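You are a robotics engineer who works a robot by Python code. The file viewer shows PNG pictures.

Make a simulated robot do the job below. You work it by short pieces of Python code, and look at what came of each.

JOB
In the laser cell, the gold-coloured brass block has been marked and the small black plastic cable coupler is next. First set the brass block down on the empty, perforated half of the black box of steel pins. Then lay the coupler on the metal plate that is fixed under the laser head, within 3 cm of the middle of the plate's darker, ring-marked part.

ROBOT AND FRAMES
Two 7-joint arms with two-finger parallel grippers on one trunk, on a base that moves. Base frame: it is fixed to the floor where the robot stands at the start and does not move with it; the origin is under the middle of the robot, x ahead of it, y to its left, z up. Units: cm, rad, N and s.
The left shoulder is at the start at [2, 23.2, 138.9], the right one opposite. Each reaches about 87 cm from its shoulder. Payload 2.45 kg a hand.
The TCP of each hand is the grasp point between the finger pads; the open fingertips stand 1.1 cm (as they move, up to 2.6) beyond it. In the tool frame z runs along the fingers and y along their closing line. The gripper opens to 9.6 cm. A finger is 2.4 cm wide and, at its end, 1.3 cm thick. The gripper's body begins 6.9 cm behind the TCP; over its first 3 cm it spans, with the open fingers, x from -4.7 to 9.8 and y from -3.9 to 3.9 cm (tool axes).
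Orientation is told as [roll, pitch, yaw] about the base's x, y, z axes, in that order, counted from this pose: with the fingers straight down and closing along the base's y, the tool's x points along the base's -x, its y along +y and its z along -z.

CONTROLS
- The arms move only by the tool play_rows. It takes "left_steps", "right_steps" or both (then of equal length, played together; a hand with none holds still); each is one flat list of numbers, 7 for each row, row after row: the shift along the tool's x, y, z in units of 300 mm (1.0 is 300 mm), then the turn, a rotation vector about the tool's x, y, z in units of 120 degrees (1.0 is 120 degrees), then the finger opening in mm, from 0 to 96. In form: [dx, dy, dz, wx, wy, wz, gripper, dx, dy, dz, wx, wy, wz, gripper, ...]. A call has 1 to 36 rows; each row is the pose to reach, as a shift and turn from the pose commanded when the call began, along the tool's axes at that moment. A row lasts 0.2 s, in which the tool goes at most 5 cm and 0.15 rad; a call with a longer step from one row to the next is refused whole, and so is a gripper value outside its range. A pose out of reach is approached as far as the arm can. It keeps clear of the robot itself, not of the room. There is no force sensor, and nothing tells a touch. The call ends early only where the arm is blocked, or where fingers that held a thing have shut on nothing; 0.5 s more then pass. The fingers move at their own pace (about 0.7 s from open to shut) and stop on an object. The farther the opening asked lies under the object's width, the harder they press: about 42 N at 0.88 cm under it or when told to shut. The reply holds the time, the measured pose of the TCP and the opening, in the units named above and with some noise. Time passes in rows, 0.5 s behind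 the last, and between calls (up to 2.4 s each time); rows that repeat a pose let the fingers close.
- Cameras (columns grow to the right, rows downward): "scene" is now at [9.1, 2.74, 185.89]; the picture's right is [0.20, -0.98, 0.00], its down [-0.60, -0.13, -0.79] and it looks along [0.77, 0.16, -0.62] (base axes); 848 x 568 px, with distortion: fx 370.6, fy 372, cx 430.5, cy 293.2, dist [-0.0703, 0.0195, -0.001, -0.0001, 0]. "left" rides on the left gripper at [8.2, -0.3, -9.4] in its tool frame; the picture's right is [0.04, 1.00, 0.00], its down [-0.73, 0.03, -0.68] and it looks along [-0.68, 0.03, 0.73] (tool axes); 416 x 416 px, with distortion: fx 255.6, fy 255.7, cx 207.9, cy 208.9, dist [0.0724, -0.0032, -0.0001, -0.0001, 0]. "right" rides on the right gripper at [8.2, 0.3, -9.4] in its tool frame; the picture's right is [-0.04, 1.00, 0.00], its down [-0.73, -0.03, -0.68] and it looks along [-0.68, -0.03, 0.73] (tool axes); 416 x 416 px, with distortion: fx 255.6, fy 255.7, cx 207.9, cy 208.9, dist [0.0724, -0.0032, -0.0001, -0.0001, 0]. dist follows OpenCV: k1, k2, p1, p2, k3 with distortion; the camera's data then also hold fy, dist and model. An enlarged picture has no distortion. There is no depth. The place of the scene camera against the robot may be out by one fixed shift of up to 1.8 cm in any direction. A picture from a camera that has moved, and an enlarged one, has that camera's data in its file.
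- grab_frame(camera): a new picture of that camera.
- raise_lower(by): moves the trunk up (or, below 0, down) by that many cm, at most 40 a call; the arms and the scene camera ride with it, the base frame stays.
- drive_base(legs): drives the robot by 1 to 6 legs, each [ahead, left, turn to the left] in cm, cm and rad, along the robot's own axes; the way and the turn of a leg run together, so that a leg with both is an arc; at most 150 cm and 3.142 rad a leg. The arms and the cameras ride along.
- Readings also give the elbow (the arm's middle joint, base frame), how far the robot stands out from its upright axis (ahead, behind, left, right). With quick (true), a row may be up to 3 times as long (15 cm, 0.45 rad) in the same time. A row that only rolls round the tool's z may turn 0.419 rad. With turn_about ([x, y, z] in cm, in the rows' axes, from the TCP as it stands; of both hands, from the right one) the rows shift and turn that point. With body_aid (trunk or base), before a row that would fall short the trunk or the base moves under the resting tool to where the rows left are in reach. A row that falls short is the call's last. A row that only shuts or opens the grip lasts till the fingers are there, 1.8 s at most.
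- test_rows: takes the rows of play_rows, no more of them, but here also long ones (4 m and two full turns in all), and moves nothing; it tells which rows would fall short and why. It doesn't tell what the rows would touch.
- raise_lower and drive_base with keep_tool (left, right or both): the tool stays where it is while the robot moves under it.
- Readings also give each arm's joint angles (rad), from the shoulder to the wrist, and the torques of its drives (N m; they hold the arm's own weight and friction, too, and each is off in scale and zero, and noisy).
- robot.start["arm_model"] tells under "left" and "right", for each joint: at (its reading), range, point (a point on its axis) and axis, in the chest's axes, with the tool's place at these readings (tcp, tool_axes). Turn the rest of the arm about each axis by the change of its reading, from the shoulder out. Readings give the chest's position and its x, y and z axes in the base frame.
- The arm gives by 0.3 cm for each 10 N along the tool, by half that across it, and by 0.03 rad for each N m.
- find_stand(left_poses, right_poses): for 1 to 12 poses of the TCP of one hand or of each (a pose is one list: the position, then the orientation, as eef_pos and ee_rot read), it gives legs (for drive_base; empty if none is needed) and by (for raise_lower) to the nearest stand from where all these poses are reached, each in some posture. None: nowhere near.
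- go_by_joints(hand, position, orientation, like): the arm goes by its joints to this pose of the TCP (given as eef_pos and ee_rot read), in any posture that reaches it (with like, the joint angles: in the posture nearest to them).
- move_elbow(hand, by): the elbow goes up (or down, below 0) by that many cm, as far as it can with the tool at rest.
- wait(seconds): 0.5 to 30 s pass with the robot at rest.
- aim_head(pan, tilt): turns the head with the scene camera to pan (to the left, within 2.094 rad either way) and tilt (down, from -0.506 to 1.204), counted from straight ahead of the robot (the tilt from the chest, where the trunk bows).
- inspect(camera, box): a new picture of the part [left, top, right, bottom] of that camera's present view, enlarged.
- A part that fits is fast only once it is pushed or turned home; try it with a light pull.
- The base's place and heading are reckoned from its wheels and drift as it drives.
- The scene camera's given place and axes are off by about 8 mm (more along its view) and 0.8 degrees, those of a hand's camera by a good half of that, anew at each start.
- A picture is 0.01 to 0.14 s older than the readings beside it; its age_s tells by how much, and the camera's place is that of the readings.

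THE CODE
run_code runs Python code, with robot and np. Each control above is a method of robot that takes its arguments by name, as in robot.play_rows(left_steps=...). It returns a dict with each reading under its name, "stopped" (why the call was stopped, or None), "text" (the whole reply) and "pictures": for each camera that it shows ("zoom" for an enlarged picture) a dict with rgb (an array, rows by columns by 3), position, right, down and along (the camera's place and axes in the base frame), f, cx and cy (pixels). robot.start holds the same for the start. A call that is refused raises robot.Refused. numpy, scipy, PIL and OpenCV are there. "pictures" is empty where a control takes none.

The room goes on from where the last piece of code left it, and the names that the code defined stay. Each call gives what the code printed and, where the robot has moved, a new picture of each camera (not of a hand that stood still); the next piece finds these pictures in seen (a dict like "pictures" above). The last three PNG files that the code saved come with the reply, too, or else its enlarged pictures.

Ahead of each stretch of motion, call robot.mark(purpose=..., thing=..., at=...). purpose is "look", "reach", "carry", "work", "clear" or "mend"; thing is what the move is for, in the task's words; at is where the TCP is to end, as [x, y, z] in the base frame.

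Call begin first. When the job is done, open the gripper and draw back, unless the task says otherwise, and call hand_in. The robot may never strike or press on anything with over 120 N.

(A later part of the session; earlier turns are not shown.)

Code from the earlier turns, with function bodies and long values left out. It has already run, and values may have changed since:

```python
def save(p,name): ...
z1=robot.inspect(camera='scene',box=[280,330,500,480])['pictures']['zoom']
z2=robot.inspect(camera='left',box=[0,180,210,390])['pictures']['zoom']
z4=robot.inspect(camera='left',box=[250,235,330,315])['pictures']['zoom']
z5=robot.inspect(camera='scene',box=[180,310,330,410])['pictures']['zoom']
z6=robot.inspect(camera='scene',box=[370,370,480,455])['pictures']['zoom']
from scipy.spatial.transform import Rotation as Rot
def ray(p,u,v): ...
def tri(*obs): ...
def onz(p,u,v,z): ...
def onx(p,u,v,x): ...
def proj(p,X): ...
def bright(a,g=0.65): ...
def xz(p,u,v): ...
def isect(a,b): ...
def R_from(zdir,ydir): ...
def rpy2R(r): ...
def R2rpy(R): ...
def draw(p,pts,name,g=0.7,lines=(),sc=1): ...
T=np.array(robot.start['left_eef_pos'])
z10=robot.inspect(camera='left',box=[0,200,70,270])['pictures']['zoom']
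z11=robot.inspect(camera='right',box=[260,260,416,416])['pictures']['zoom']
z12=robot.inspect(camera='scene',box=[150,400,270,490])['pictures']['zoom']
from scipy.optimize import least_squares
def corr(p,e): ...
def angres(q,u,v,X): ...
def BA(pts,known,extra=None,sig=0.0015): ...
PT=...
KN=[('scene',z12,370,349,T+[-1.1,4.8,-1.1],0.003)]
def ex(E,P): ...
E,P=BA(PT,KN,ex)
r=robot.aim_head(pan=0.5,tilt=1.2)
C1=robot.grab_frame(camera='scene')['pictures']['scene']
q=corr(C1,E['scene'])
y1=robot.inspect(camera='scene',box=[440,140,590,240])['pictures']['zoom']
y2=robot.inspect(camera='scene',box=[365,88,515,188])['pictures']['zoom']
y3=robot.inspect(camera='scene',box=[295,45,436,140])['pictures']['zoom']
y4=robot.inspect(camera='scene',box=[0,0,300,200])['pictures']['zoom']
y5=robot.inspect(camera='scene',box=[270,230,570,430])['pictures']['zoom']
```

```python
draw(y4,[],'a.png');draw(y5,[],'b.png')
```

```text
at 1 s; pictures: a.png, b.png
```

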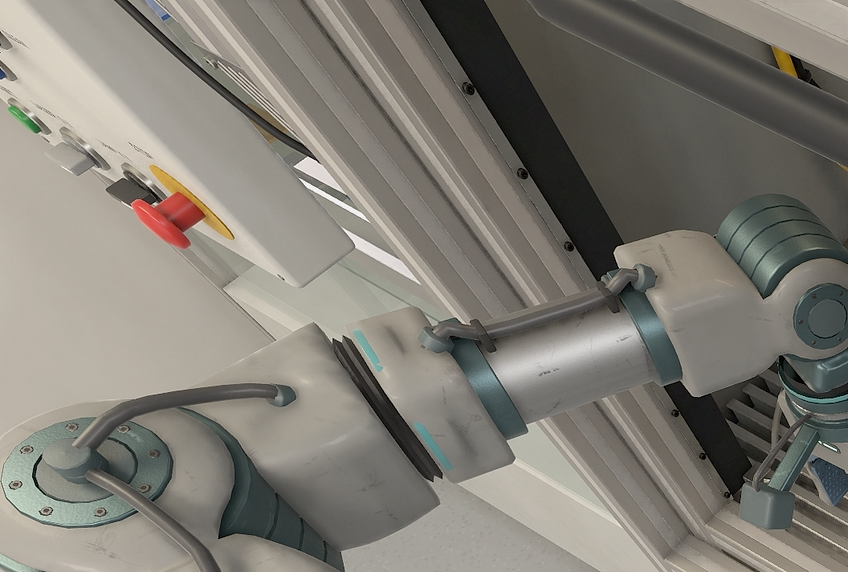

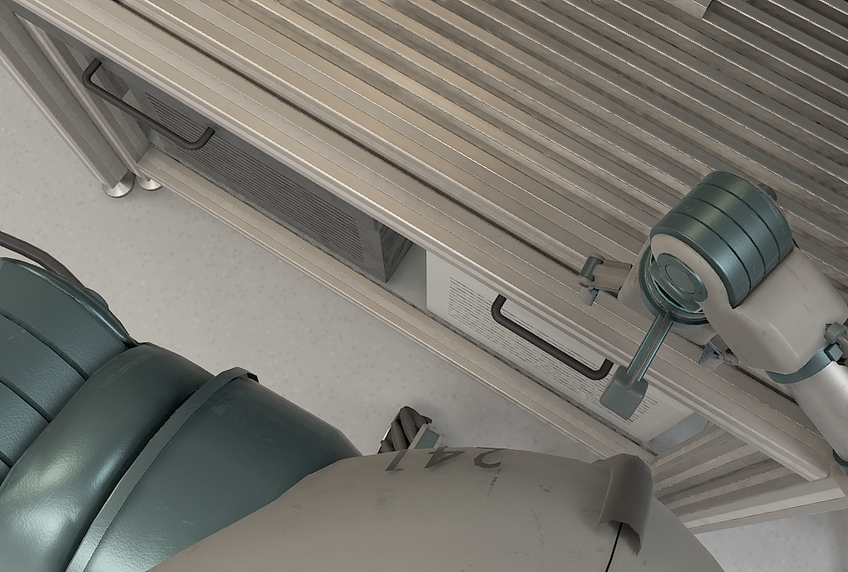

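```python
def s(u,v,k=1.5): return ((u+.5)/k-.5,(v+.5)/k-.5)
PT['plFRb'].append(('scene',y1,*s(663,811)))
PT['plFLt'].append(('scene',y1,*s(196,527)))
PT['copper'].append(('scene',y1,*s(300,489)))
PT['hole'].append(('scene',y1,*s(580.5,603.5)))
PT['stripFL'].append(('scene',y1,*s(497,626)))
PT['scrF'].append(('scene',y2,*s(461,790)))
PT['scrN'].append(('scene',y2,*s(306,849)))
PT['cpl'].append(('scene',y3,*s(551,640)))
z13=robot.inspect(camera='left',box=[80,225,170,315])['pictures']['zoom']
z14=robot.inspect(camera='left',box=[160,230,250,320])['pictures']['zoom']
draw(z13,[],'a.png',sc=2);draw(z14,[],'b.png',sc=2)
def ex(E,P): return [(P['scrF'][2]-P['plFRb'][2]-.15)/.1,(P['scrN'][2]-P['plFRb'][2]-.15)/.1,(P['plFLb'][2]-P['plFRb'][2])/.1]
E,P=BA(PT,KN,ex)
q=corr(y5,E['scene'])
for z in (8,15):print('wheel',onz(q,407,407,z),onz(q,432,420,z))
print('foot',onz(q,118,185,1),onz(q,148,178,1))
for z in (6,12):print('rail',onz(q,140,170,z),onz(q,590,460,z))
for z in (90,92.5):print('sill',onz(q,30,0,z),onz(q,815,480,z),onz(corr(y4,E['scene']),665,560,z))
q=corr(C1,E['scene'])
for z in (135,145):print('chest',onz(q,495,395,z))
```

```text
scene [-0.02 -0.19  0.26  0.39  0.72 -0.81  0.82  0.83 -0.41]
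left [ 0.13 -0.19 -0.18  0.15  0.24 -0.09]
right [-0.2   0.26  0.14 -0.21 -0.24  0.3 ]
plFRb [63.7   7.05 92.27] [0.2, 0.4, 0.5]
plFLt [64.42 25.12 94.54] [0.3, 0.7, 0.3]
plFLb [64.6  25.24 92.26] [0.3, 0.5]
copper [67.48 22.78 94.57] [0.2, 0.4, 0.4]
hole [67.48 12.52 95.27] [0.6, 0.8, 0.2]
stripFL [65.4  14.59 95.16] [0.2, 0.5, 0.2]
scrF [65.72 40.2  92.41] [0.3, 0.6, 1.1]
scrN [61.1  43.6  92.44] [1.1, 1.0, 1.1]
cpl [76.53 69.76 93.75] [0.4, 0.7, 0.6]
wheel [27.15 22.15  8.  ] [27.32 17.48  8.  ]
wheel [26.26 21.44 15.  ] [26.43 16.96 15.  ]
foot [37.27 90.41  1.  ] [41.16 86.37  1.  ]
rail [40.74 86.27  6.  ] [34.64 -8.42  6.  ]
rail [39.52 83.47 12.  ] [33.63 -7.97 12.  ]
sill [33.47 67.41 90.  ] [ 28.43 -19.73  90.  ] [34.65 85.98 90.  ]
sill [32.69 65.67 92.5 ] [ 27.79 -19.06  92.5 ] [33.84 83.73 92.5 ]
chest [ 13.75  -0.5  135.  ]
chest [ 11.9    0.63 145.  ]
at 1 s; pictures: a.png, b.png
```

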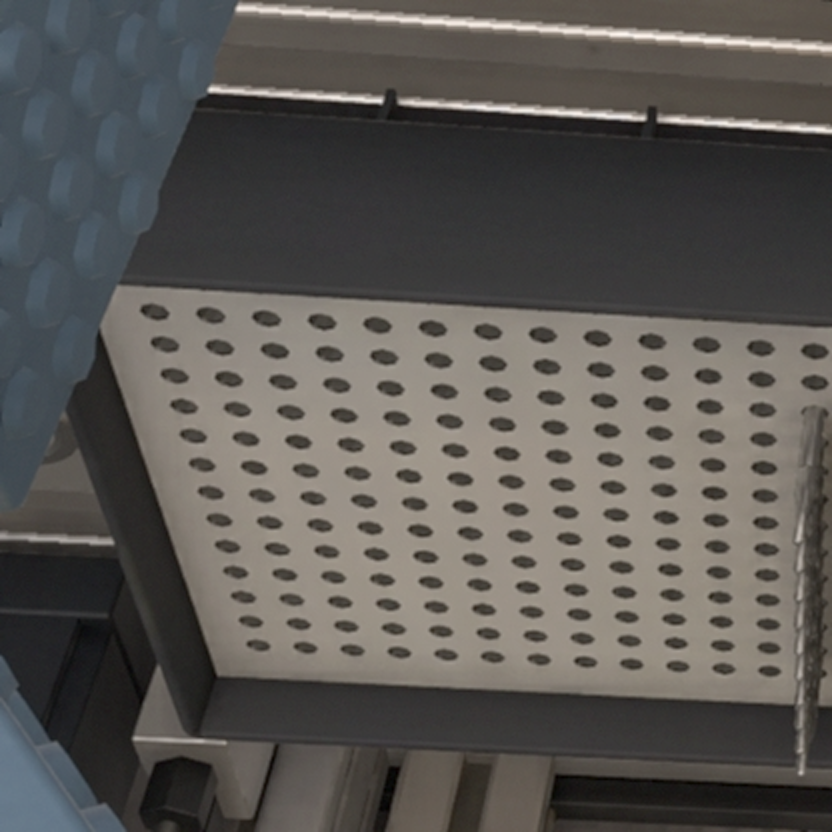

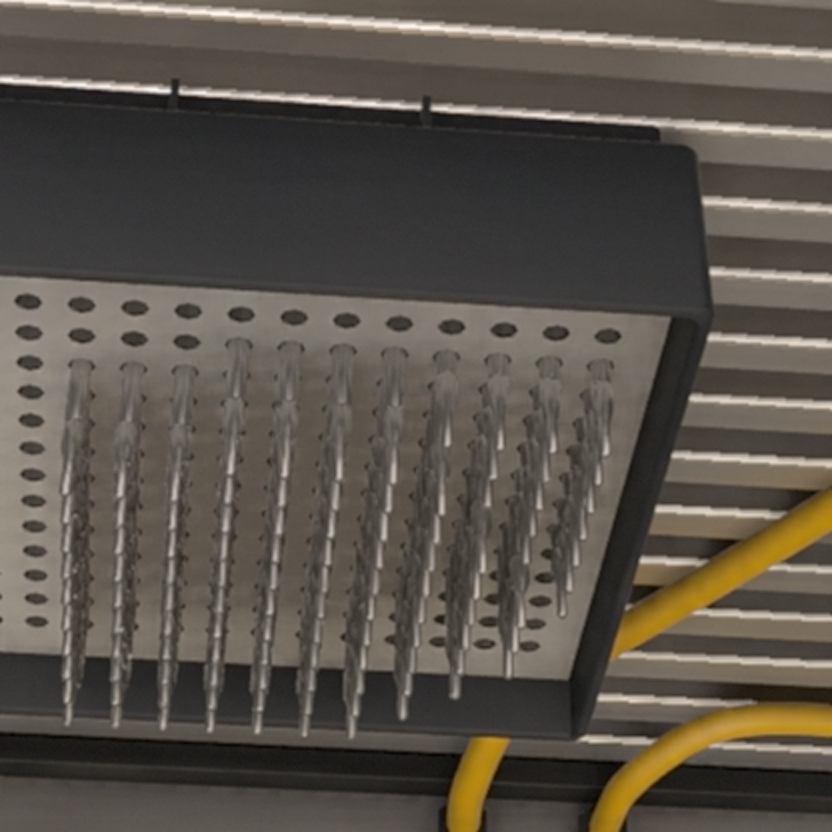

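```python
PT['hFR']=[('left',z13,*s(155,312,2)),('scene',y2,*s(875.5,743))]
PT['hBR']=[('left',z13,*s(258,645,2)),('scene',y2,*s(1091.5,443))]
PT['hFL']=[('left',z14,*s(607,336,2)),('scene',y2,*s(248,391))]
PT['hBL']=[('left',z14,*s(529,646,2)),('scene',y2,*s(466,140))]
PT['rimBL']=[('left',z14,*s(578,736,2)),('scene',y2,*s(459,55))]
PT['rimFL']=[('left',z14,*s(706,313,2)),('scene',y2,*s(160,396))]
PT['rimBR']=[('left',z13,*s(192,733,2)),('scene',y2,*s(1163,390))]
PT['pintop']=[('left',z13,*s(801,772,2)),('scene',y2,*s(734,219))]
# the left camera's first visible row is the second row
PT['hFR']=[('left',z13,*s(155,312,2)),('scene',y2,*s(893,718.5))]
E,P=BA(PT,KN,ex)
qa=corr(y1,E['scene']);qb=corr(z6,E['scene'])
def boxpts(x):
    R=Rot.from_euler('xyz',np.radians(x[3:6])).as_matrix();h=x[6:9]/2
    return {k:x[:3]+R@(h*np.array(v)) for k,v in dict(tBL=(1,1,1),tBR=(1,-1,1),tFR=(-1,-1,1),tFL=(-1,1,1),bFL=(-1,1,-1),bFR=(-1,-1,-1),bBR=(1,-1,-1),bBL=(1,1,-1)).items()}
OB=[(qa,'tBL',s(511,419)),(qa,'tBR',s(607,497)),(qa,'tFR',s(546,543)),(qa,'tFL',s(447,467)),(qa,'bFL',s(444,507)),(qa,'bFR',s(539,582)),(qa,'bBR',s(600,536)),
(qb,'tBL',(396,229)),(qb,'tBR',(484,271)),(qb,'tFR',(448,321)),(qb,'tFL',(359,279)),(qb,'bFL',(361,308)),(qb,'bFR',(449,350)),(qb,'bBR',(485,299))]
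def f(x):
    B=boxpts(x);return np.concatenate([proj(q,B[k])-np.array(uv) for q,k,uv in OB]+[[(B['bFR'][2]-P['hole'][2])*20]])
sol=least_squares(f,np.array([69.5,16.5,96.3,0,0,-17,2.9,4.3,2.2]));print(sol.x,np.abs(sol.fun).max());print(boxpts(sol.x))
zp=P['copper'][2]
print('plate',[onz(qa,*s(*uv),zp) for uv in [(196,527),(460,150),(921,373),(676,777),(428,420),(498,232),(617,301),(458,552)]])
print('strip',[onz(qa,*s(*uv),P['hole'][2]) for uv in [(497,626),(714,291),(815,343),(602,678)]])
```

```text
scene [-0.   -0.23  0.25  0.36  0.67 -0.81  0.89  0.79 -0.42]
left [ 0.14 -0.22 -0.22  0.11  0.25 -0.14]
right [-0.2   0.26  0.15 -0.21 -0.24  0.3 ]
plFRb [63.73  7.05 92.26] [0.2, 0.5, 0.5]
plFLt [64.43 25.12 94.54] [0.3, 0.7, 0.3]
plFLb [64.62 25.25 92.25] [0.3, 0.5]
copper [67.5  22.79 94.57] [0.2, 0.4, 0.5]
hole [67.48 12.53 95.31] [0.5, 0.8, 0.1]
stripFL [65.41 14.6  95.2 ] [0.3, 0.5, 0.2]
scrF [65.74 40.21 92.4 ] [0.3, 0.6, 1.1]
scrN [61.12 43.6  92.43] [1.0, 1.0, 1.1]
cpl [76.57 69.82 93.71] [0.2, 0.7, 0.6]
hFR [72.73 27.19 96.76] [0.2, 0.3]
hBR [86.84 26.46 96.87] [0.0, 0.1]
hFL [74.13 53.48 96.73] [0.0, 0.0]
hBL [88.4  52.71 96.74] [0.1, 0.1]
rimBL [90.46 54.15 98.22] [0.1, 0.3]
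rimFL [71.43 55.33 97.95] [0.1, 0.2]
rimBR [88.63 24.85 98.42] [0.4, 0.7]
pintop [ 86.58  40.85 100.06] [0.1, 0.1]
[ 69.81  15.79  95.95  -5.87   1.4  -19.72   2.92   4.4    1.88] 1.9156125917218674
{'tBL': array([71.97, 17.44, 96.63]), 'tBR': array([70.5 , 13.31, 97.07]), 'tFR': array([67.75, 14.3 , 97.15]), 'tFL': array([69.22, 18.42, 96.7 ]), 'bFL': array([69.11, 18.26, 94.83]), 'bFR': array([67.64, 14.13, 95.28]), 'bBR': array([70.39, 13.15, 95.21]), 'bBL': array([71.86, 17.27, 94.76])}
plate [array([64.38, 25.09, 94.57]), array([83.21, 24.22, 94.57]), array([82.39,  6.28, 94.57]), array([63.51,  7.14, 94.57]), array([72.17, 20.2 , 94.57]), array([80.59, 21.51, 94.57]), array([79.95, 16.65, 94.57]), array([67.84, 17.02, 94.57])]
strip [array([65.33, 14.56, 95.31]), array([81.37, 13.81, 95.31]), array([81.08,  9.91, 95.31]), array([65.22, 10.73, 95.31])]
at 1 s; pictures: none, as the robot has not moved
```

```python
from scipy.spatial.transform import Slerp
from scipy.interpolate import CubicSpline, PchipInterpolator
last=r
def cur(): return np.array(last['left_eef_pos'],float),rpy2R(last['left_ee_rot'])
def rows_from(poses):
    p0,R0_=cur();out=[]
    for p,R,g in poses:
        out+=list(R0_.T@(np.array(p)-p0)/30.)+list(Rot.from_matrix(R0_.T@R).as_rotvec()/np.radians(120))+[float(g)]
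    return [float(v) for v in out]
def path(wps,g0,v=3.5,w=0.11,ease=True,nmin=2):
    # wps: (pos,R,grip_mm); smooth curve through them, eased at both ends
    p0,R0_=cur();Ps=np.array([p0]+[np.array(a[0],float) for a in wps]);Rs=Rot.from_matrix(np.array([R0_]+[a[1] for a in wps]));G=[g0]+[a[2] for a in wps]
    d=[max(np.linalg.norm(Ps[i+1]-Ps[i])/v,(Rs[i].inv()*Rs[i+1]).magnitude()/w,1e-3) for i in range(len(wps))]
    t=np.concatenate([[0],np.cumsum(d)]);n=max(nmin,int(np.ceil(t[-1]*(1.25 if ease else 1))))
    u=np.arange(1,n+1)/n
    if ease: u=0.5*u+0.5*(3*u**2-2*u**3)
    u=np.clip(u*t[-1],0,t[-1]);sp=PchipInterpolator(t,Ps);sl=Slerp(t,Rs)
    return [(sp(a),sl(a).as_matrix(),np.interp(a,t,G)) for a in u]
def show(r):
    for k in ('stopped','t','left_eef_pos','left_ee_rot','left_grip_width','left_joint angles','left_joint torques','left_elbow','right_eef_pos','robot x, y, heading','chest position'):print(k,r.get(k))
def play(poses):
    global last
    last=robot.play_rows(left_steps=rows_from(poses));show(last);return last
def test(poses): print(robot.test_rows(left_steps=rows_from(poses))['text'])
def Rg(yaw,tilt,roll=0):
    Rb=Rot.from_euler('xyz',np.radians([roll,0,yaw])).as_matrix();t=np.radians(tilt)
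    return R_from(Rb@[np.sin(t),0,-np.cos(t)],Rb@[0,1,0])
def tip(w): return 2.6-(6.5-np.sqrt(6.5**2-(w/2-0.62)**2))
AM=robot.start['arm_model']['left']
def fk(qj,chest=None,axes=None):
    pts=np.array(AM['point'],float);ax=np.array(AM['axis'],float);M=np.eye(3);t=np.zeros(3);out=[]
    for i in range(7):
        out.append(M@pts[i]+t)
        Ri=Rot.from_rotvec(ax[i]/np.linalg.norm(ax[i])*(qj[i]-AM['at'][i])).as_matrix()
        t=t+M@(pts[i]-Ri@pts[i]);M=M@Ri
    c=np.array(last['chest position'] if chest is None else chest);A=np.array(last['chest axes'] if axes is None else axes).T
    return c+A@(M@np.array(AM['tcp'])+t),A@M@np.array(AM['tool_axes']).T,[c+A@o for o in out]
print(fk(last['left_joint angles'])[:2])
Bc=sol.x[:3].copy();RB=Rg(-19.7,25,-5.9)
Gp=Bc-1.9*RB[:,2];print(Gp,R2rpy(RB))
pre=Gp-6.5*RB[:,2];print(pre)
ps=path([(pre,RB,70)],96);print(len(ps));test(ps+[(Gp+RB[:,2]*0.5,RB,70)])
```

```text
(array([ 37.09,  47.48, 119.28]), array([[-1., -0.,  0.],
       [-0.,  1.,  0.],
       [-0.,  0., -1.]]))
[69.11 16.22 97.66] [-0.11 -0.43 -0.3 ]
[ 66.73  17.72 103.52]
17
left hand would fall short: row 12, 13, 14, 15, 16, 17, 18 (row 12: joint 1, 2 at its end (1 is at the shoulder); short by 2.2 cm and 0.017 rad; another posture of the arm reaches the last pose; with body_aid the robot looks for a place from which the rows are in reach)
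at 1 s; pictures: scene
```

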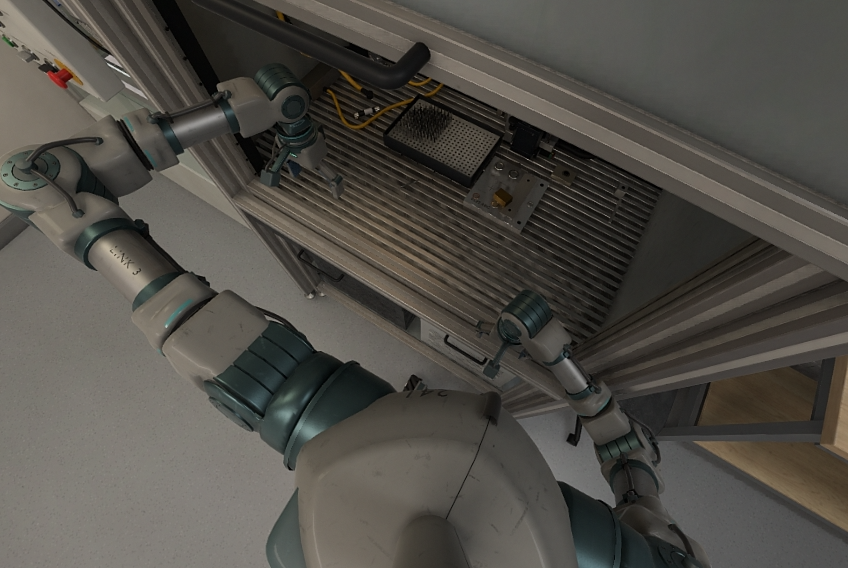

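```python
RNG=np.array(AM['range'])
def ik(p,R,q0,chest=None,axes=None,wq=0.02,elb=None):
    def f(q):
        a,B,pts=fk(q,chest,axes)
        r=[a-p,30*Rot.from_matrix(B.T@R).as_rotvec(),wq*(q-q0)]
        if elb is not None:r.append([0.05*(pts[3][2]-elb)])
        return np.concatenate(r)
    so=least_squares(f,np.clip(q0,RNG[:,0]+.01,RNG[:,1]-.01),bounds=(RNG[:,0],RNG[:,1]));return so.x,np.linalg.norm(so.fun[:6])
q0=np.array(last['left_joint angles'])
pre=Gp-8*RB[:,2]+[-1.5,0.5,0]
for e in (120,124,128,132):
    qq,err=ik(pre,RB,np.array([1.,0.3,0.8,0.9,1.2,-0.8,0.4]),elb=e);print(e,qq,err,fk(qq)[2][3])
    for u in np.linspace(0,1,7):
        a,B,pts=fk(q0+(qq-q0)*u);print('   ',a,B[:,2],'elbow',pts[3],'wrist',pts[5])
```

```text
120 [ 0.88  0.43 -0.75  1.25  0.86 -1.3   0.15] 3.07962600480944e-05 [ 28.02  35.75 119.99]
    [ 37.09  47.48 119.28] [ 0.  0. -1.] elbow [  6.94  56.83 144.26] wrist [ 37.05  47.45 139.94]
    [ 38.67  51.46 115.19] [ 0.11 -0.07 -0.99] elbow [  4.88  57.48 137.21] wrist [ 36.33  52.83 135.67]
    [ 41.43  51.65 109.64] [ 0.19 -0.13 -0.97] elbow [  5.75  56.27 129.93] wrist [ 37.53  54.38 129.75]
    [ 46.05  47.73 104.4 ] [ 0.24 -0.19 -0.95] elbow [  9.38  53.27 123.7 ] wrist [ 41.17  51.73 124.07]
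    [ 52.2   40.17 101.23] [ 0.27 -0.24 -0.93] elbow [ 15.06  48.67 119.6 ] wrist [ 46.67  45.1  120.52]
    [ 58.83  30.03 101.3 ] [ 0.3  -0.25 -0.92] elbow [ 21.69  42.71 118.32] wrist [ 52.57  35.26 120.29]
    [ 64.68  18.56 104.88] [ 0.37 -0.23 -0.9 ] elbow [ 28.02  35.75 119.99] wrist [ 57.11  23.32 123.5 ]
124 [ 1.02  0.54 -1.06  1.25  1.06 -1.15  0.26] 3.2517946941432426e-05 [ 29.12  38.47 123.98]
    [ 37.09  47.48 119.28] [ 0.  0. -1.] elbow [  6.94  56.83 144.26] wrist [ 37.05  47.45 139.94]
    [ 38.43  50.96 114.74] [ 0.1  -0.09 -0.99] elbow [  4.97  57.49 137.71] wrist [ 36.34  52.76 135.21]
    [ 41.24  50.43 108.96] [ 0.17 -0.17 -0.97] elbow [  6.03  56.49 130.94] wrist [ 37.7   53.96 129.  ]
    [ 46.    45.87 103.82] [ 0.22 -0.24 -0.95] elbow [  9.92  53.9  125.32] wrist [ 41.54  50.83 123.37]
    [ 52.18  38.1  100.99] [ 0.25 -0.28 -0.93] elbow [ 15.87  49.86 121.94] wrist [ 47.08  43.91 120.15]
    [ 58.72  28.52 101.33] [ 0.29 -0.28 -0.92] elbow [ 22.71  44.62 121.47] wrist [ 52.78  34.28 120.26]
    [ 64.68  18.56 104.88] [ 0.37 -0.23 -0.9 ] elbow [ 29.12  38.47 123.98] wrist [ 57.11  23.32 123.5 ]
128 [ 1.18  0.59 -1.36  1.25  1.23 -1.01  0.33] 3.4429902655469866e-05 [ 30.22  39.76 127.97]
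    [ 37.09  47.48 119.28] [ 0.  0. -1.] elbow [  6.94  56.83 144.26] wrist [ 37.05  47.45 139.94]
    [ 38.25  50.43 114.22] [ 0.09 -0.11 -0.99] elbow [  5.    57.49 137.92] wrist [ 36.3   52.74 134.66]
    [ 41.16  49.06 108.13] [ 0.16 -0.21 -0.96] elbow [  6.32  56.57 131.43] wrist [ 37.81  53.49 128.03]
    [ 46.08  43.67 103.06] [ 0.2  -0.29 -0.93] elbow [ 10.61  54.12 126.29] wrist [ 41.89  49.74 122.36]
    [ 52.22  35.59 100.55] [ 0.23 -0.33 -0.92] elbow [ 16.93  50.33 123.69] wrist [ 47.47  42.4  119.47]
    [ 58.58  26.65 101.18] [ 0.27 -0.31 -0.91] elbow [ 23.95  45.44 124.27] wrist [ 52.95  33.03 120.  ]
    [ 64.68  18.56 104.88] [ 0.37 -0.23 -0.9 ] elbow [ 30.22  39.76 127.97] wrist [ 57.11  23.32 123.5 ]
132 [ 1.35  0.6  -1.66  1.25  1.4  -0.87  0.38] 4.0285868791569324e-05 [ 31.33  39.96 131.97]
    [ 37.09  47.48 119.28] [ 0.  0. -1.] elbow [  6.94  56.83 144.26] wrist [ 37.05  47.45 139.94]
    [ 38.08  49.77 113.58] [ 0.09 -0.14 -0.99] elbow [  5.01  57.49 137.9 ] wrist [ 36.23  52.72 133.95]
    [ 41.12  47.3  107.1 ] [ 0.16 -0.27 -0.95] elbow [  6.66  56.53 131.47] wrist [ 37.92  52.87 126.74]
    [ 46.17  40.84 102.09] [ 0.19 -0.36 -0.91] elbow [ 11.49  54.04 126.73] wrist [ 42.25  48.25 120.97]
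    [52.16 32.34 99.91] [ 0.21 -0.39 -0.9 ] elbow [ 18.29  50.24 124.99] wrist [ 47.83  40.37 118.44]
    [ 58.3   24.26 100.81] [ 0.25 -0.35 -0.9 ] elbow [ 25.45  45.44 126.82] wrist [ 53.04  31.39 119.48]
    [ 64.68  18.56 104.88] [ 0.37 -0.23 -0.9 ] elbow [ 31.33  39.96 131.97] wrist [ 57.11  23.32 123.5 ]
at 1 s; pictures: none, as the robot has not moved
```

```python
robot.mark(purpose='reach',thing='brass block',at=[float(v) for v in Gp])
last=robot.go_by_joints(hand='left',position=[float(v) for v in pre],orientation=[float(v) for v in R2rpy(RB)],like=[1.0,0.52,-1.0,1.25,1.03,-1.17,0.25]);show(last)
L1=robot.grab_frame(camera='left')['pictures']['left']
B=boxpts(sol.x)
print(proj(corr(L1,E['left']),Bc))
x1=robot.inspect(camera='left',box=[130,50,290,210])['pictures']['zoom']
draw(L1,[],'a.png',sc=2)
draw(corr(x1,E['left']),list(B.values()),'b.png',sc=2)
```

```text
stopped None
t 5.1
left_eef_pos [64.66, 18.58, 104.94]
left_ee_rot [-0.117, -0.434, -0.292]
left_grip_width 9.61
left_joint angles [0.974, 0.524, -0.974, 1.279, 0.997, -1.204, 0.257]
left_joint torques [19.72, 1.78, 6.96, 4.78, -0.33, 0.52, 0.08]
left_elbow [28.55, 38.43, 122.79]
right_eef_pos [31.37, -1.04, 99.9]
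robot x, y, heading [0.04, -0.08, 0.002]
chest position [0.48, 0.29, 138.75]
[204.76 133.84]
at 5 s; pictures: scene, left, a.png, b.png
```

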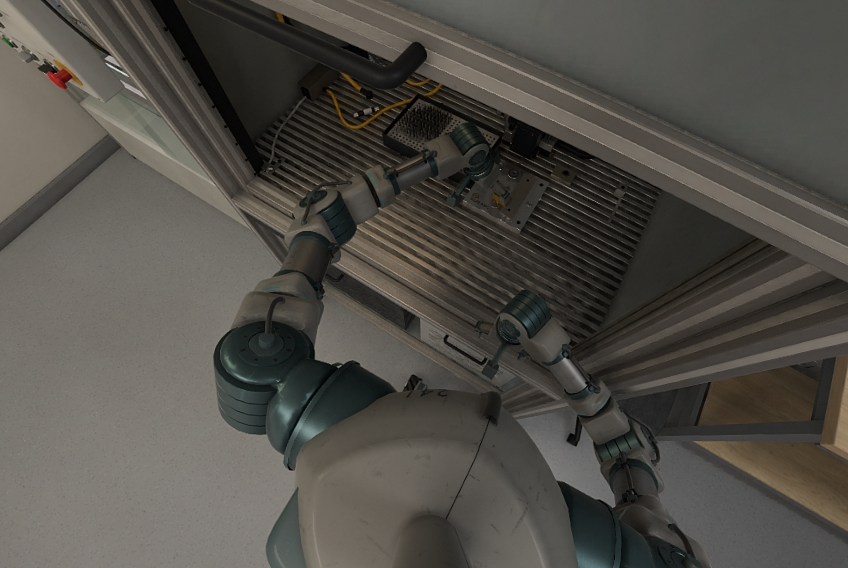

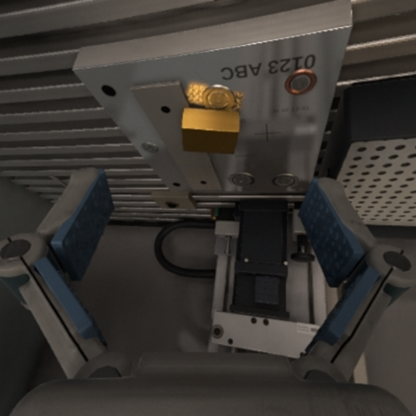

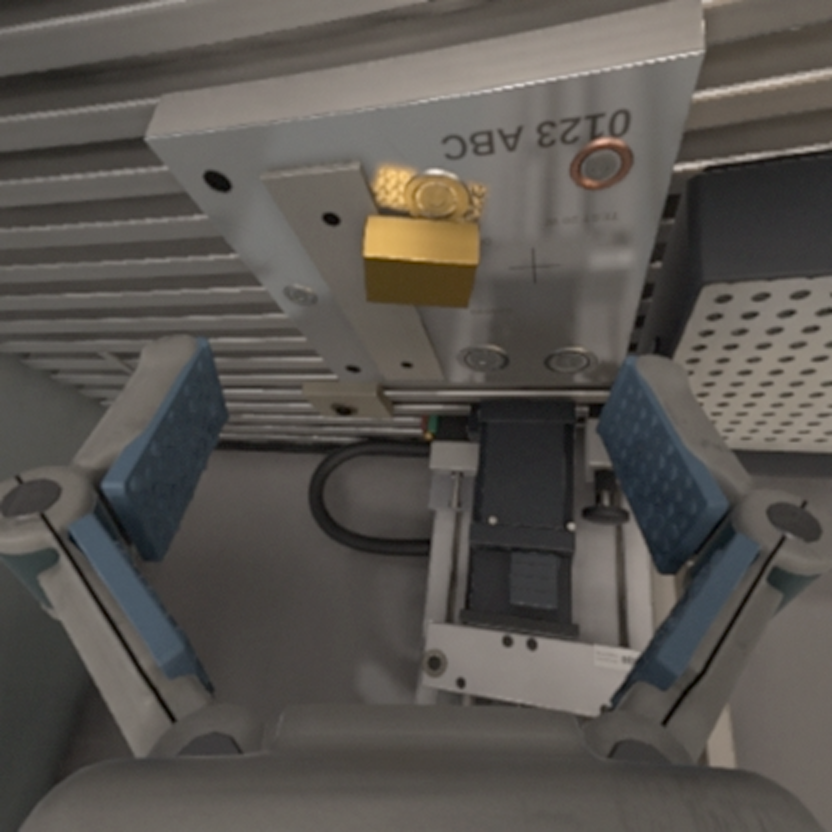

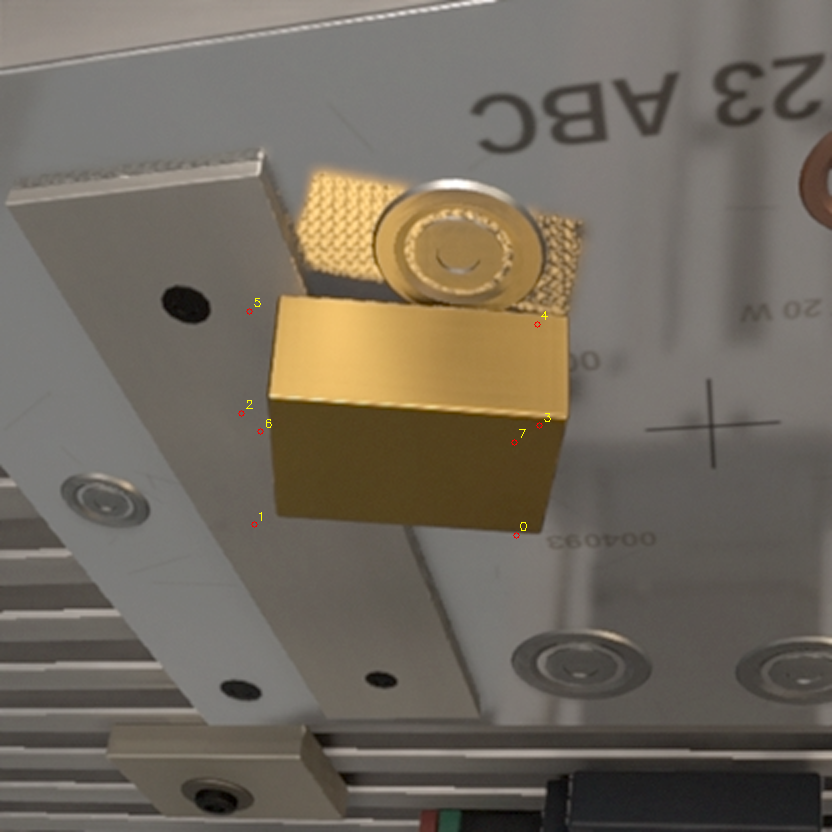

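```python
p_,R_=cur()
PT['plFLt'].append(('left',L1,*s(704,50,2)))
PT['hole'].append(('left',x1,*s(186,304,2)))
PT['stripFL'].append(('left',x1,*s(259,174,2)))
PT['copper'].append(('left',L1,*s(601.5,164,2)))
PT['cross']=[('left',x1,*s(711,425,2)),('scene',y1,*s(428,420)),('scene',z6,333.5,242.5)]
PT['holeB']=[('left',x1,*s(381,679.5,2)),('scene',y1,*s(739,355))]
PT['holeBR']=[('left',x1,*s(240,690,2)),('scene',y1,*s(853.5,392.5))]
PT['holeFR']=[('left',L1,*s(217,181,2)),('scene',y1,*s(658,708)),('scene',z6,569,429)]
for k,uv in dict(bFR=(280,295),bFL=(568,315),tFR=(269,398),tFL=(567,418),tBR=(276,516),tBL=(541,533)).items():
    PT[k]=[('left',x1,*s(*uv,2))]+[('scene',y1 if q is qa else z6,*w) for q,kk,w in OB if kk==k]
pads=[((205,339),(1.2,-4.8,1.1)),((228,416),(-1.2,-4.8,1.1)),((632,357),(1.2,4.8,1.1)),((597,428),(-1.2,4.8,1.1))]
for uv,X in pads: print(s(*uv,2),proj(L1,p_+R_@np.array(X)),proj(corr(L1,E['left']),p_+R_@np.array(X)))
KN2=KN+[('left',L1,*s(*uv,2),p_+R_@np.array(X),0.008) for uv,X in pads]
E,P=BA(PT,KN2,ex,sig=0.002)
qa=corr(y1,E['scene']);qb=corr(z6,E['scene'])
def f(x):
    B=boxpts(x);return np.concatenate([B[k]-P[k] for k in ('bFR','bFL','tFR','tFL','tBR','tBL')])
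sol=least_squares(f,sol.x);print(sol.x,np.abs(sol.fun).max())
```

```text
(102.25, 169.25) [107.83 164.59] [105.62 170.1 ]
(113.75, 207.75) [118.14 202.57] [115.77 206.93]
(315.75, 178.25) [307.41 170.81] [301.56 176.73]
(298.25, 213.75) [293.95 207.28] [288.88 211.9 ]
scene [ 0.   -0.22  0.27  0.23  0.62 -0.88  1.29  0.67 -0.15]
left [-0.18 -0.37  0.51 -0.11  0.66 -0.28]
right [-0.29  0.25  0.3  -0.17 -0.38  0.35]
plFRb [64.23  6.94 91.91] [0.3, 0.4, 0.6]
plFLt [64.95 25.11 94.23] [1.1, 0.3, 0.6, 0.4]
plFLb [65.08 25.25 91.91] [0.2, 0.5]
copper [67.93 22.74 94.28] [0.2, 0.6, 0.2, 0.1]
hole [68.3  12.53 94.57] [0.4, 0.2, 0.1, 0.2]
stripFL [66.25 14.62 94.51] [0.4, 1.7, 0.7, 0.5]
scrF [66.16 40.3  92.05] [0.6, 0.4, 1.5]
scrN [61.52 43.67 92.08] [0.9, 1.0, 0.8]
cpl [77.02 70.01 93.3 ] [0.6, 0.9, 0.9]
hFR [73.43 27.28 96.17] [0.1, 0.1]
hBR [87.71 26.58 96.24] [0.1, 0.2]
hFL [74.62 53.61 96.29] [0.3, 0.7]
hBL [89.06 52.94 96.25] [0.1, 0.2]
rimBL [91.14 54.39 97.72] [0.2, 0.3]
rimFL [71.88 55.43 97.53] [0.3, 0.7]
rimBR [89.54 24.96 97.79] [0.4, 0.6]
pintop [87.32 41.02 99.52] [0.2, 0.3]
cross [72.64 20.19 94.3 ] [0.0, 0.2, 0.3]
holeB [80.21 11.97 94.6 ] [0.0, 0.0]
holeBR [81.02  7.93 94.28] [0.0, 0.1]
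holeFR [66.11  8.63 94.24] [0.1, 0.1, 0.3]
bFR [68.37 14.11 94.57] [0.1, 0.3, 0.6]
bFL [69.83 18.27 94.25] [0.3, 1.0, 0.5]
tFR [68.41 14.25 96.54] [0.2, 0.5, 0.6]
tFL [69.77 18.42 96.29] [0.1, 0.5, 0.5]
tBR [71.1  13.29 96.61] [0.1, 0.5, 0.3]
tBL [72.62 17.45 96.25] [0.2, 0.5, 0.4]
[ 70.47  15.78  95.43  -4.06  -0.72 -19.12   2.91   4.42   2.  ] 0.05700214195320541
at 5 s; pictures: none, as the robot has not moved
```

```python
Bc=sol.x[:3].copy();Rb=Rot.from_euler('xyz',np.radians([-4.0,0,-19.1])).as_matrix();RB=Rg(-19.1,25,-4.0)
Gp=Bc+Rb@np.array([-0.6,0,2.08]);print(Gp)
ps=path([(Gp-3.5*RB[:,2],RB,64),(Gp,RB,62)],96,v=2.0)
t_=robot.test_rows(left_steps=rows_from(ps))['text'];print(t_)
if 'fall short' not in t_ or 'no row' in t_.lower():
    robot.mark(purpose='reach',thing='brass block',at=[float(v) for v in Gp])
    play(ps)
    L2=robot.grab_frame(camera='left')['pictures']['left']
    draw(corr(L2,E['left']),list(boxpts(sol.x).values()),'a.png',sc=2)
```

```text
[69.95 16.11 97.5 ]
every row is in reach
stopped None
t 7.7
left_eef_pos [70.0, 16.18, 97.33]
left_ee_rot [-0.076, -0.435, -0.307]
left_grip_width 6.08
left_joint angles [1.025, 0.246, -0.993, 0.723, 0.974, -0.991, 0.021]
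left_joint torques [21.43, 0.19, 4.2, 5.02, -0.34, 0.5, 0.11]
left_elbow [32.03, 29.41, 122.71]
right_eef_pos [31.37, -1.07, 99.9]
robot x, y, heading [0.04, -0.08, 0.002]
chest position [0.57, 0.05, 138.81]
at 8 s; pictures: scene, left, a.png
```

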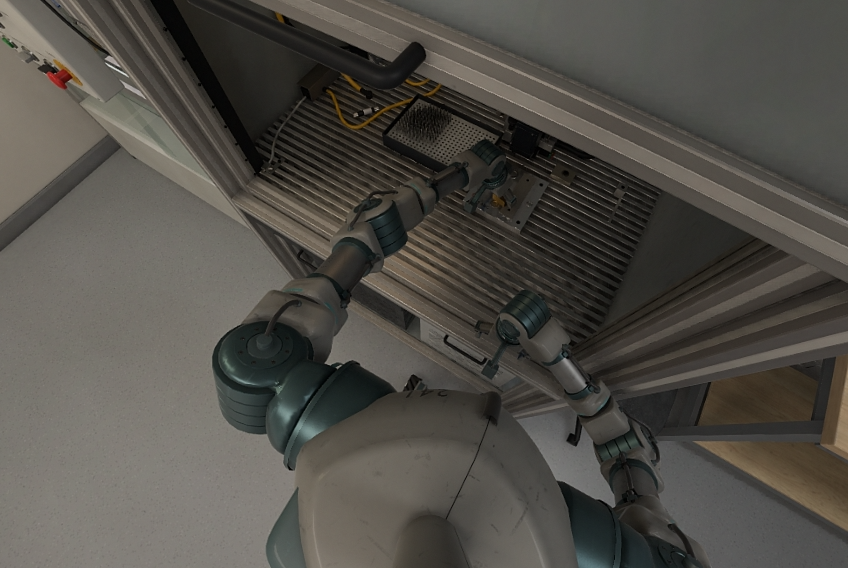

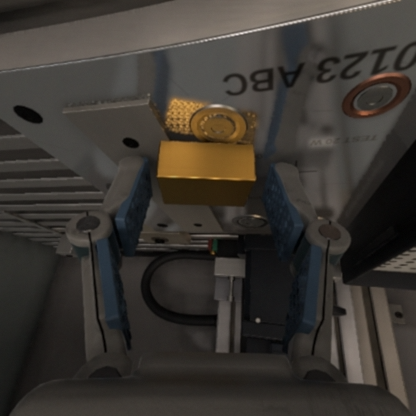

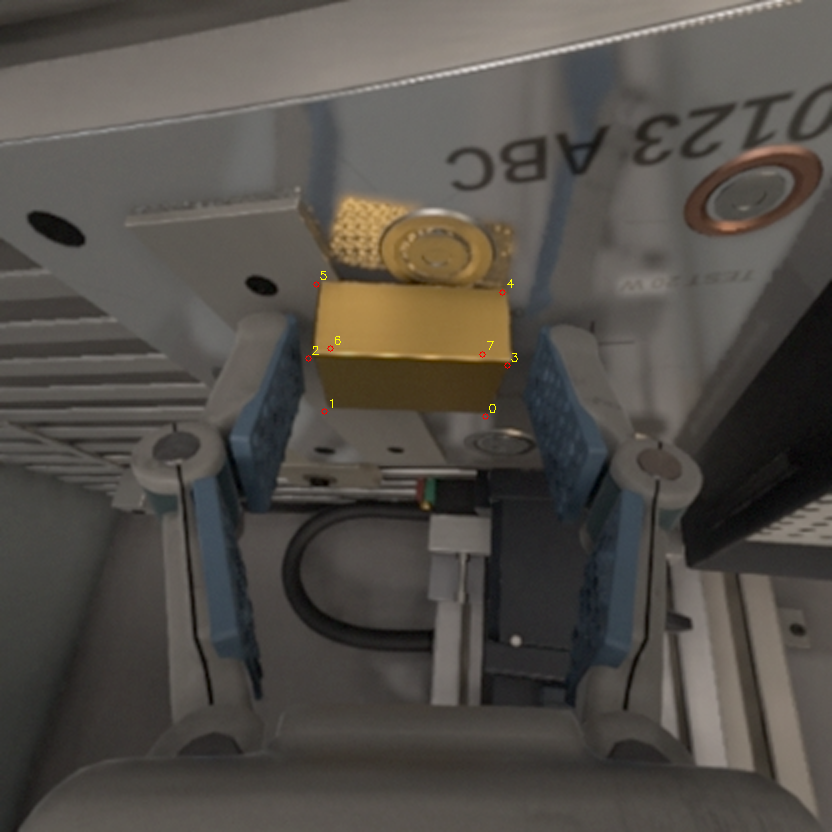

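```python
last=robot.play_rows(left_steps=[0,0,0,0,0,0,30]);show(last)
pg,Rg_=cur()
Lg=robot.grab_frame(camera='left')['pictures']['left']
if 3.9<last['left_grip_width']<4.7:
    robot.mark(purpose='carry',thing='brass block',at=[79.0,33.5,99.2])
    RP=Rg(-12,25,0)
    play(path([(pg+[-0.3,0.3,3.5],RB,30),([68.5,24,105],RP,30)],30,v=2.5))
    L3=robot.grab_frame(camera='left')['pictures']['left']
    draw(L3,[],'a.png',sc=2)
```

```text
stopped None
t 8.4
left_eef_pos [69.96, 16.15, 97.4]
left_ee_rot [-0.08, -0.435, -0.307]
left_grip_width 4.51
left_joint angles [1.023, 0.248, -0.991, 0.726, 0.976, -0.993, 0.021]
left_joint torques [21.35, -0.1, 4.47, 5.45, -0.22, 0.66, 0.06]
left_elbow [31.72, 29.01, 122.59]
right_eef_pos [31.37, -1.07, 99.9]
robot x, y, heading [0.04, -0.08, 0.002]
chest position [0.57, 0.06, 138.81]
stopped None
t 10.8
left_eef_pos [68.36, 23.93, 105.12]
left_ee_rot [0.002, -0.439, -0.205]
left_grip_width 4.51
left_joint angles [1.04, 0.504, -1.004, 1.122, 0.906, -1.187, 0.291]
left_joint torques [22.51, 0.83, 7.17, 4.86, -0.61, 0.71, 0.12]
left_elbow [30.02, 37.44, 124.36]
right_eef_pos [31.38, -1.04, 99.89]
robot x, y, heading [0.04, -0.08, 0.002]
chest position [0.46, 0.17, 138.74]
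at 11 s; pictures: scene, left, a.png
```

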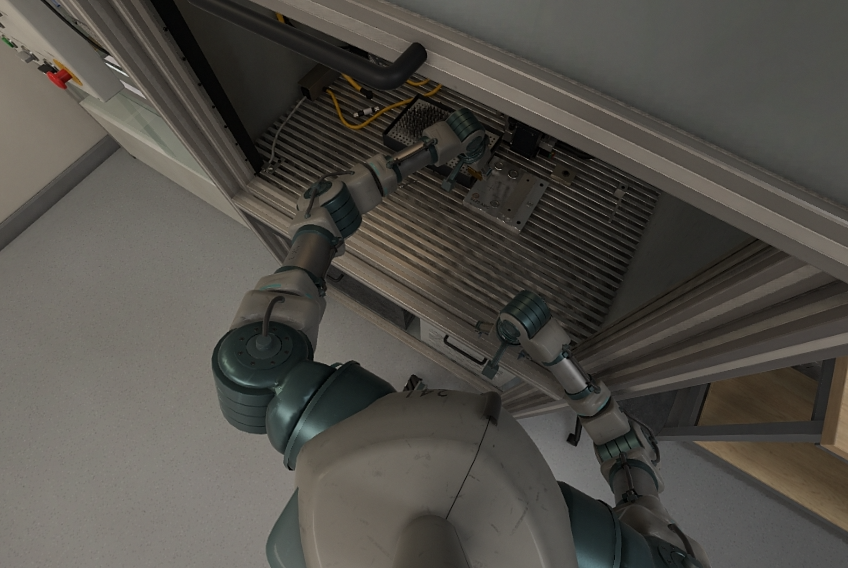

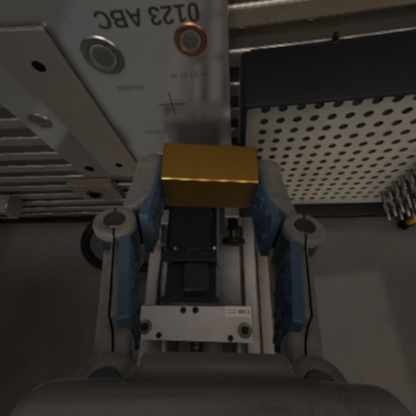

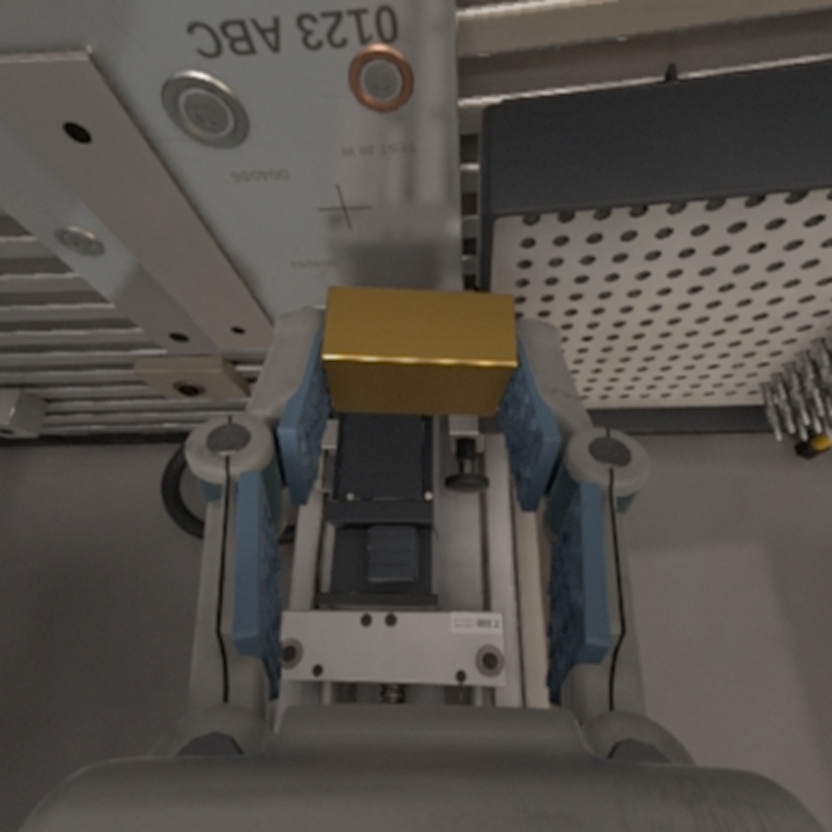

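```python
w1=robot.inspect(camera='scene',box=[440,145,581,240])['pictures']['zoom']
x3=robot.inspect(camera='left',box=[140,105,280,245])['pictures']['zoom'];p3,R3=cur()
draw(w1,[],'a.png',g=0.9,sc=1.5)
robot.mark(purpose='carry',thing='brass block',at=[79.5,33.5,98.3])
last=robot.drive_base(legs=[[-20.9,40.5,-0.9]],keep_tool='left');print(last['text'])
```

```text
t: 20.2
left_eef_pos: [68.15, 25.72, 105.13]
left_ee_rot: [0.012, -0.44, -0.183]
left_grip_width: 4.51
left_joint angles: [0.859, 0.827, -0.883, 1.443, 0.695, -1.442, 1.147]
left_joint torques: [18.17, 6.75, 8.46, 4.67, -1.07, 0.36, 0.1]
left_elbow: [48.13, 57.01, 124.37]
right_eef_pos: [17.42, 19.3, 99.78]
right_ee_rot: [-0.002, 0.001, -0.871]
right_grip_width: 9.61
right_joint angles: [0.531, 0.258, -1.07, 2.011, 0.642, -1.981, 1.272]
right_joint torques: [11.87, -3.75, 5.01, 6.56, 0.11, -0.04, 0.13]
right_elbow: [-11.35, 9.45, 110.25]
trunk travel left (down, up): [-55.5, 1.2]
robot x, y, heading: [-2.03, 43.91, -0.876]
stands out: [63.0, 28.3, 55.1, 36.2]
chest position: [-1.42, 43.69, 138.59]
chest axes: [[0.6446, -0.7645, -0.0034], [0.7645, 0.6446, -0.0023], [0.0039, -0.0011, 1.0]]
head pan, tilt: [0.497, 1.199]
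at 20 s; pictures: scene, right, left, a.png
```

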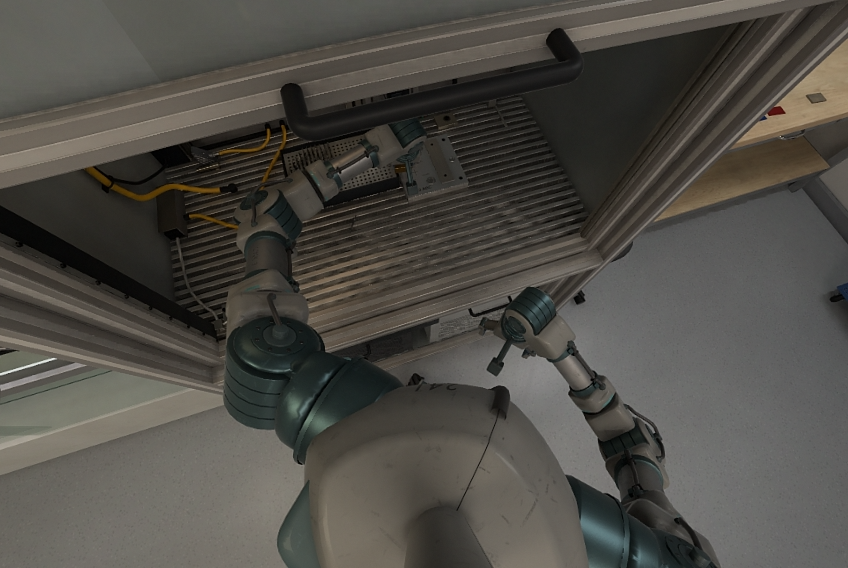

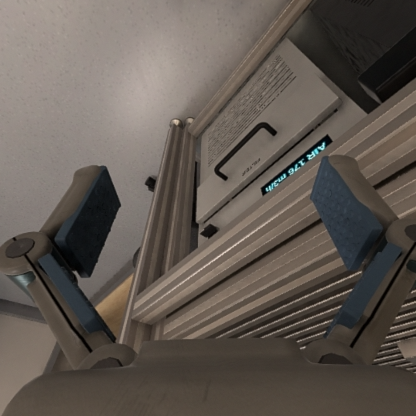

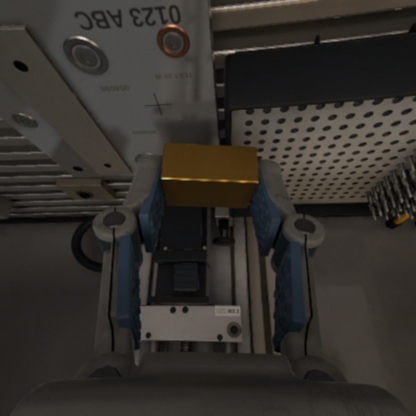

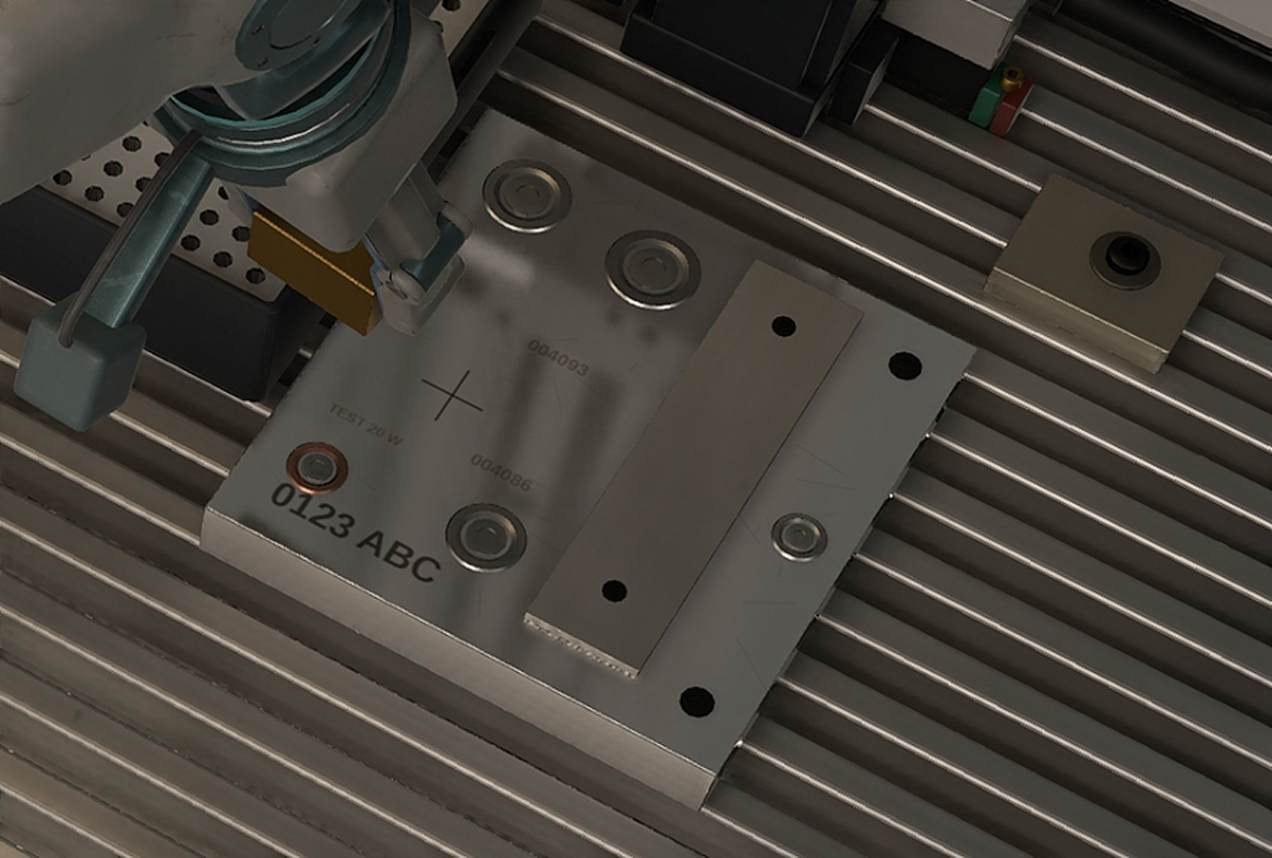

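```python
L4=robot.grab_frame(camera='left')['pictures']['left'];C4=robot.grab_frame(camera='scene')['pictures']['scene']
keys=['copper','cross','hole','holeB','holeBR','hFR','hBR','pintop']
draw(corr(L4,E['left']),[P[k] for k in keys],'a.png',sc=3)
draw(corr(L3,E['left']),[P[k] for k in keys],'b.png',sc=3)
draw(x3,[],'c.png',sc=2)
```

```text
at 20 s; pictures: a.png, b.png, c.png
```

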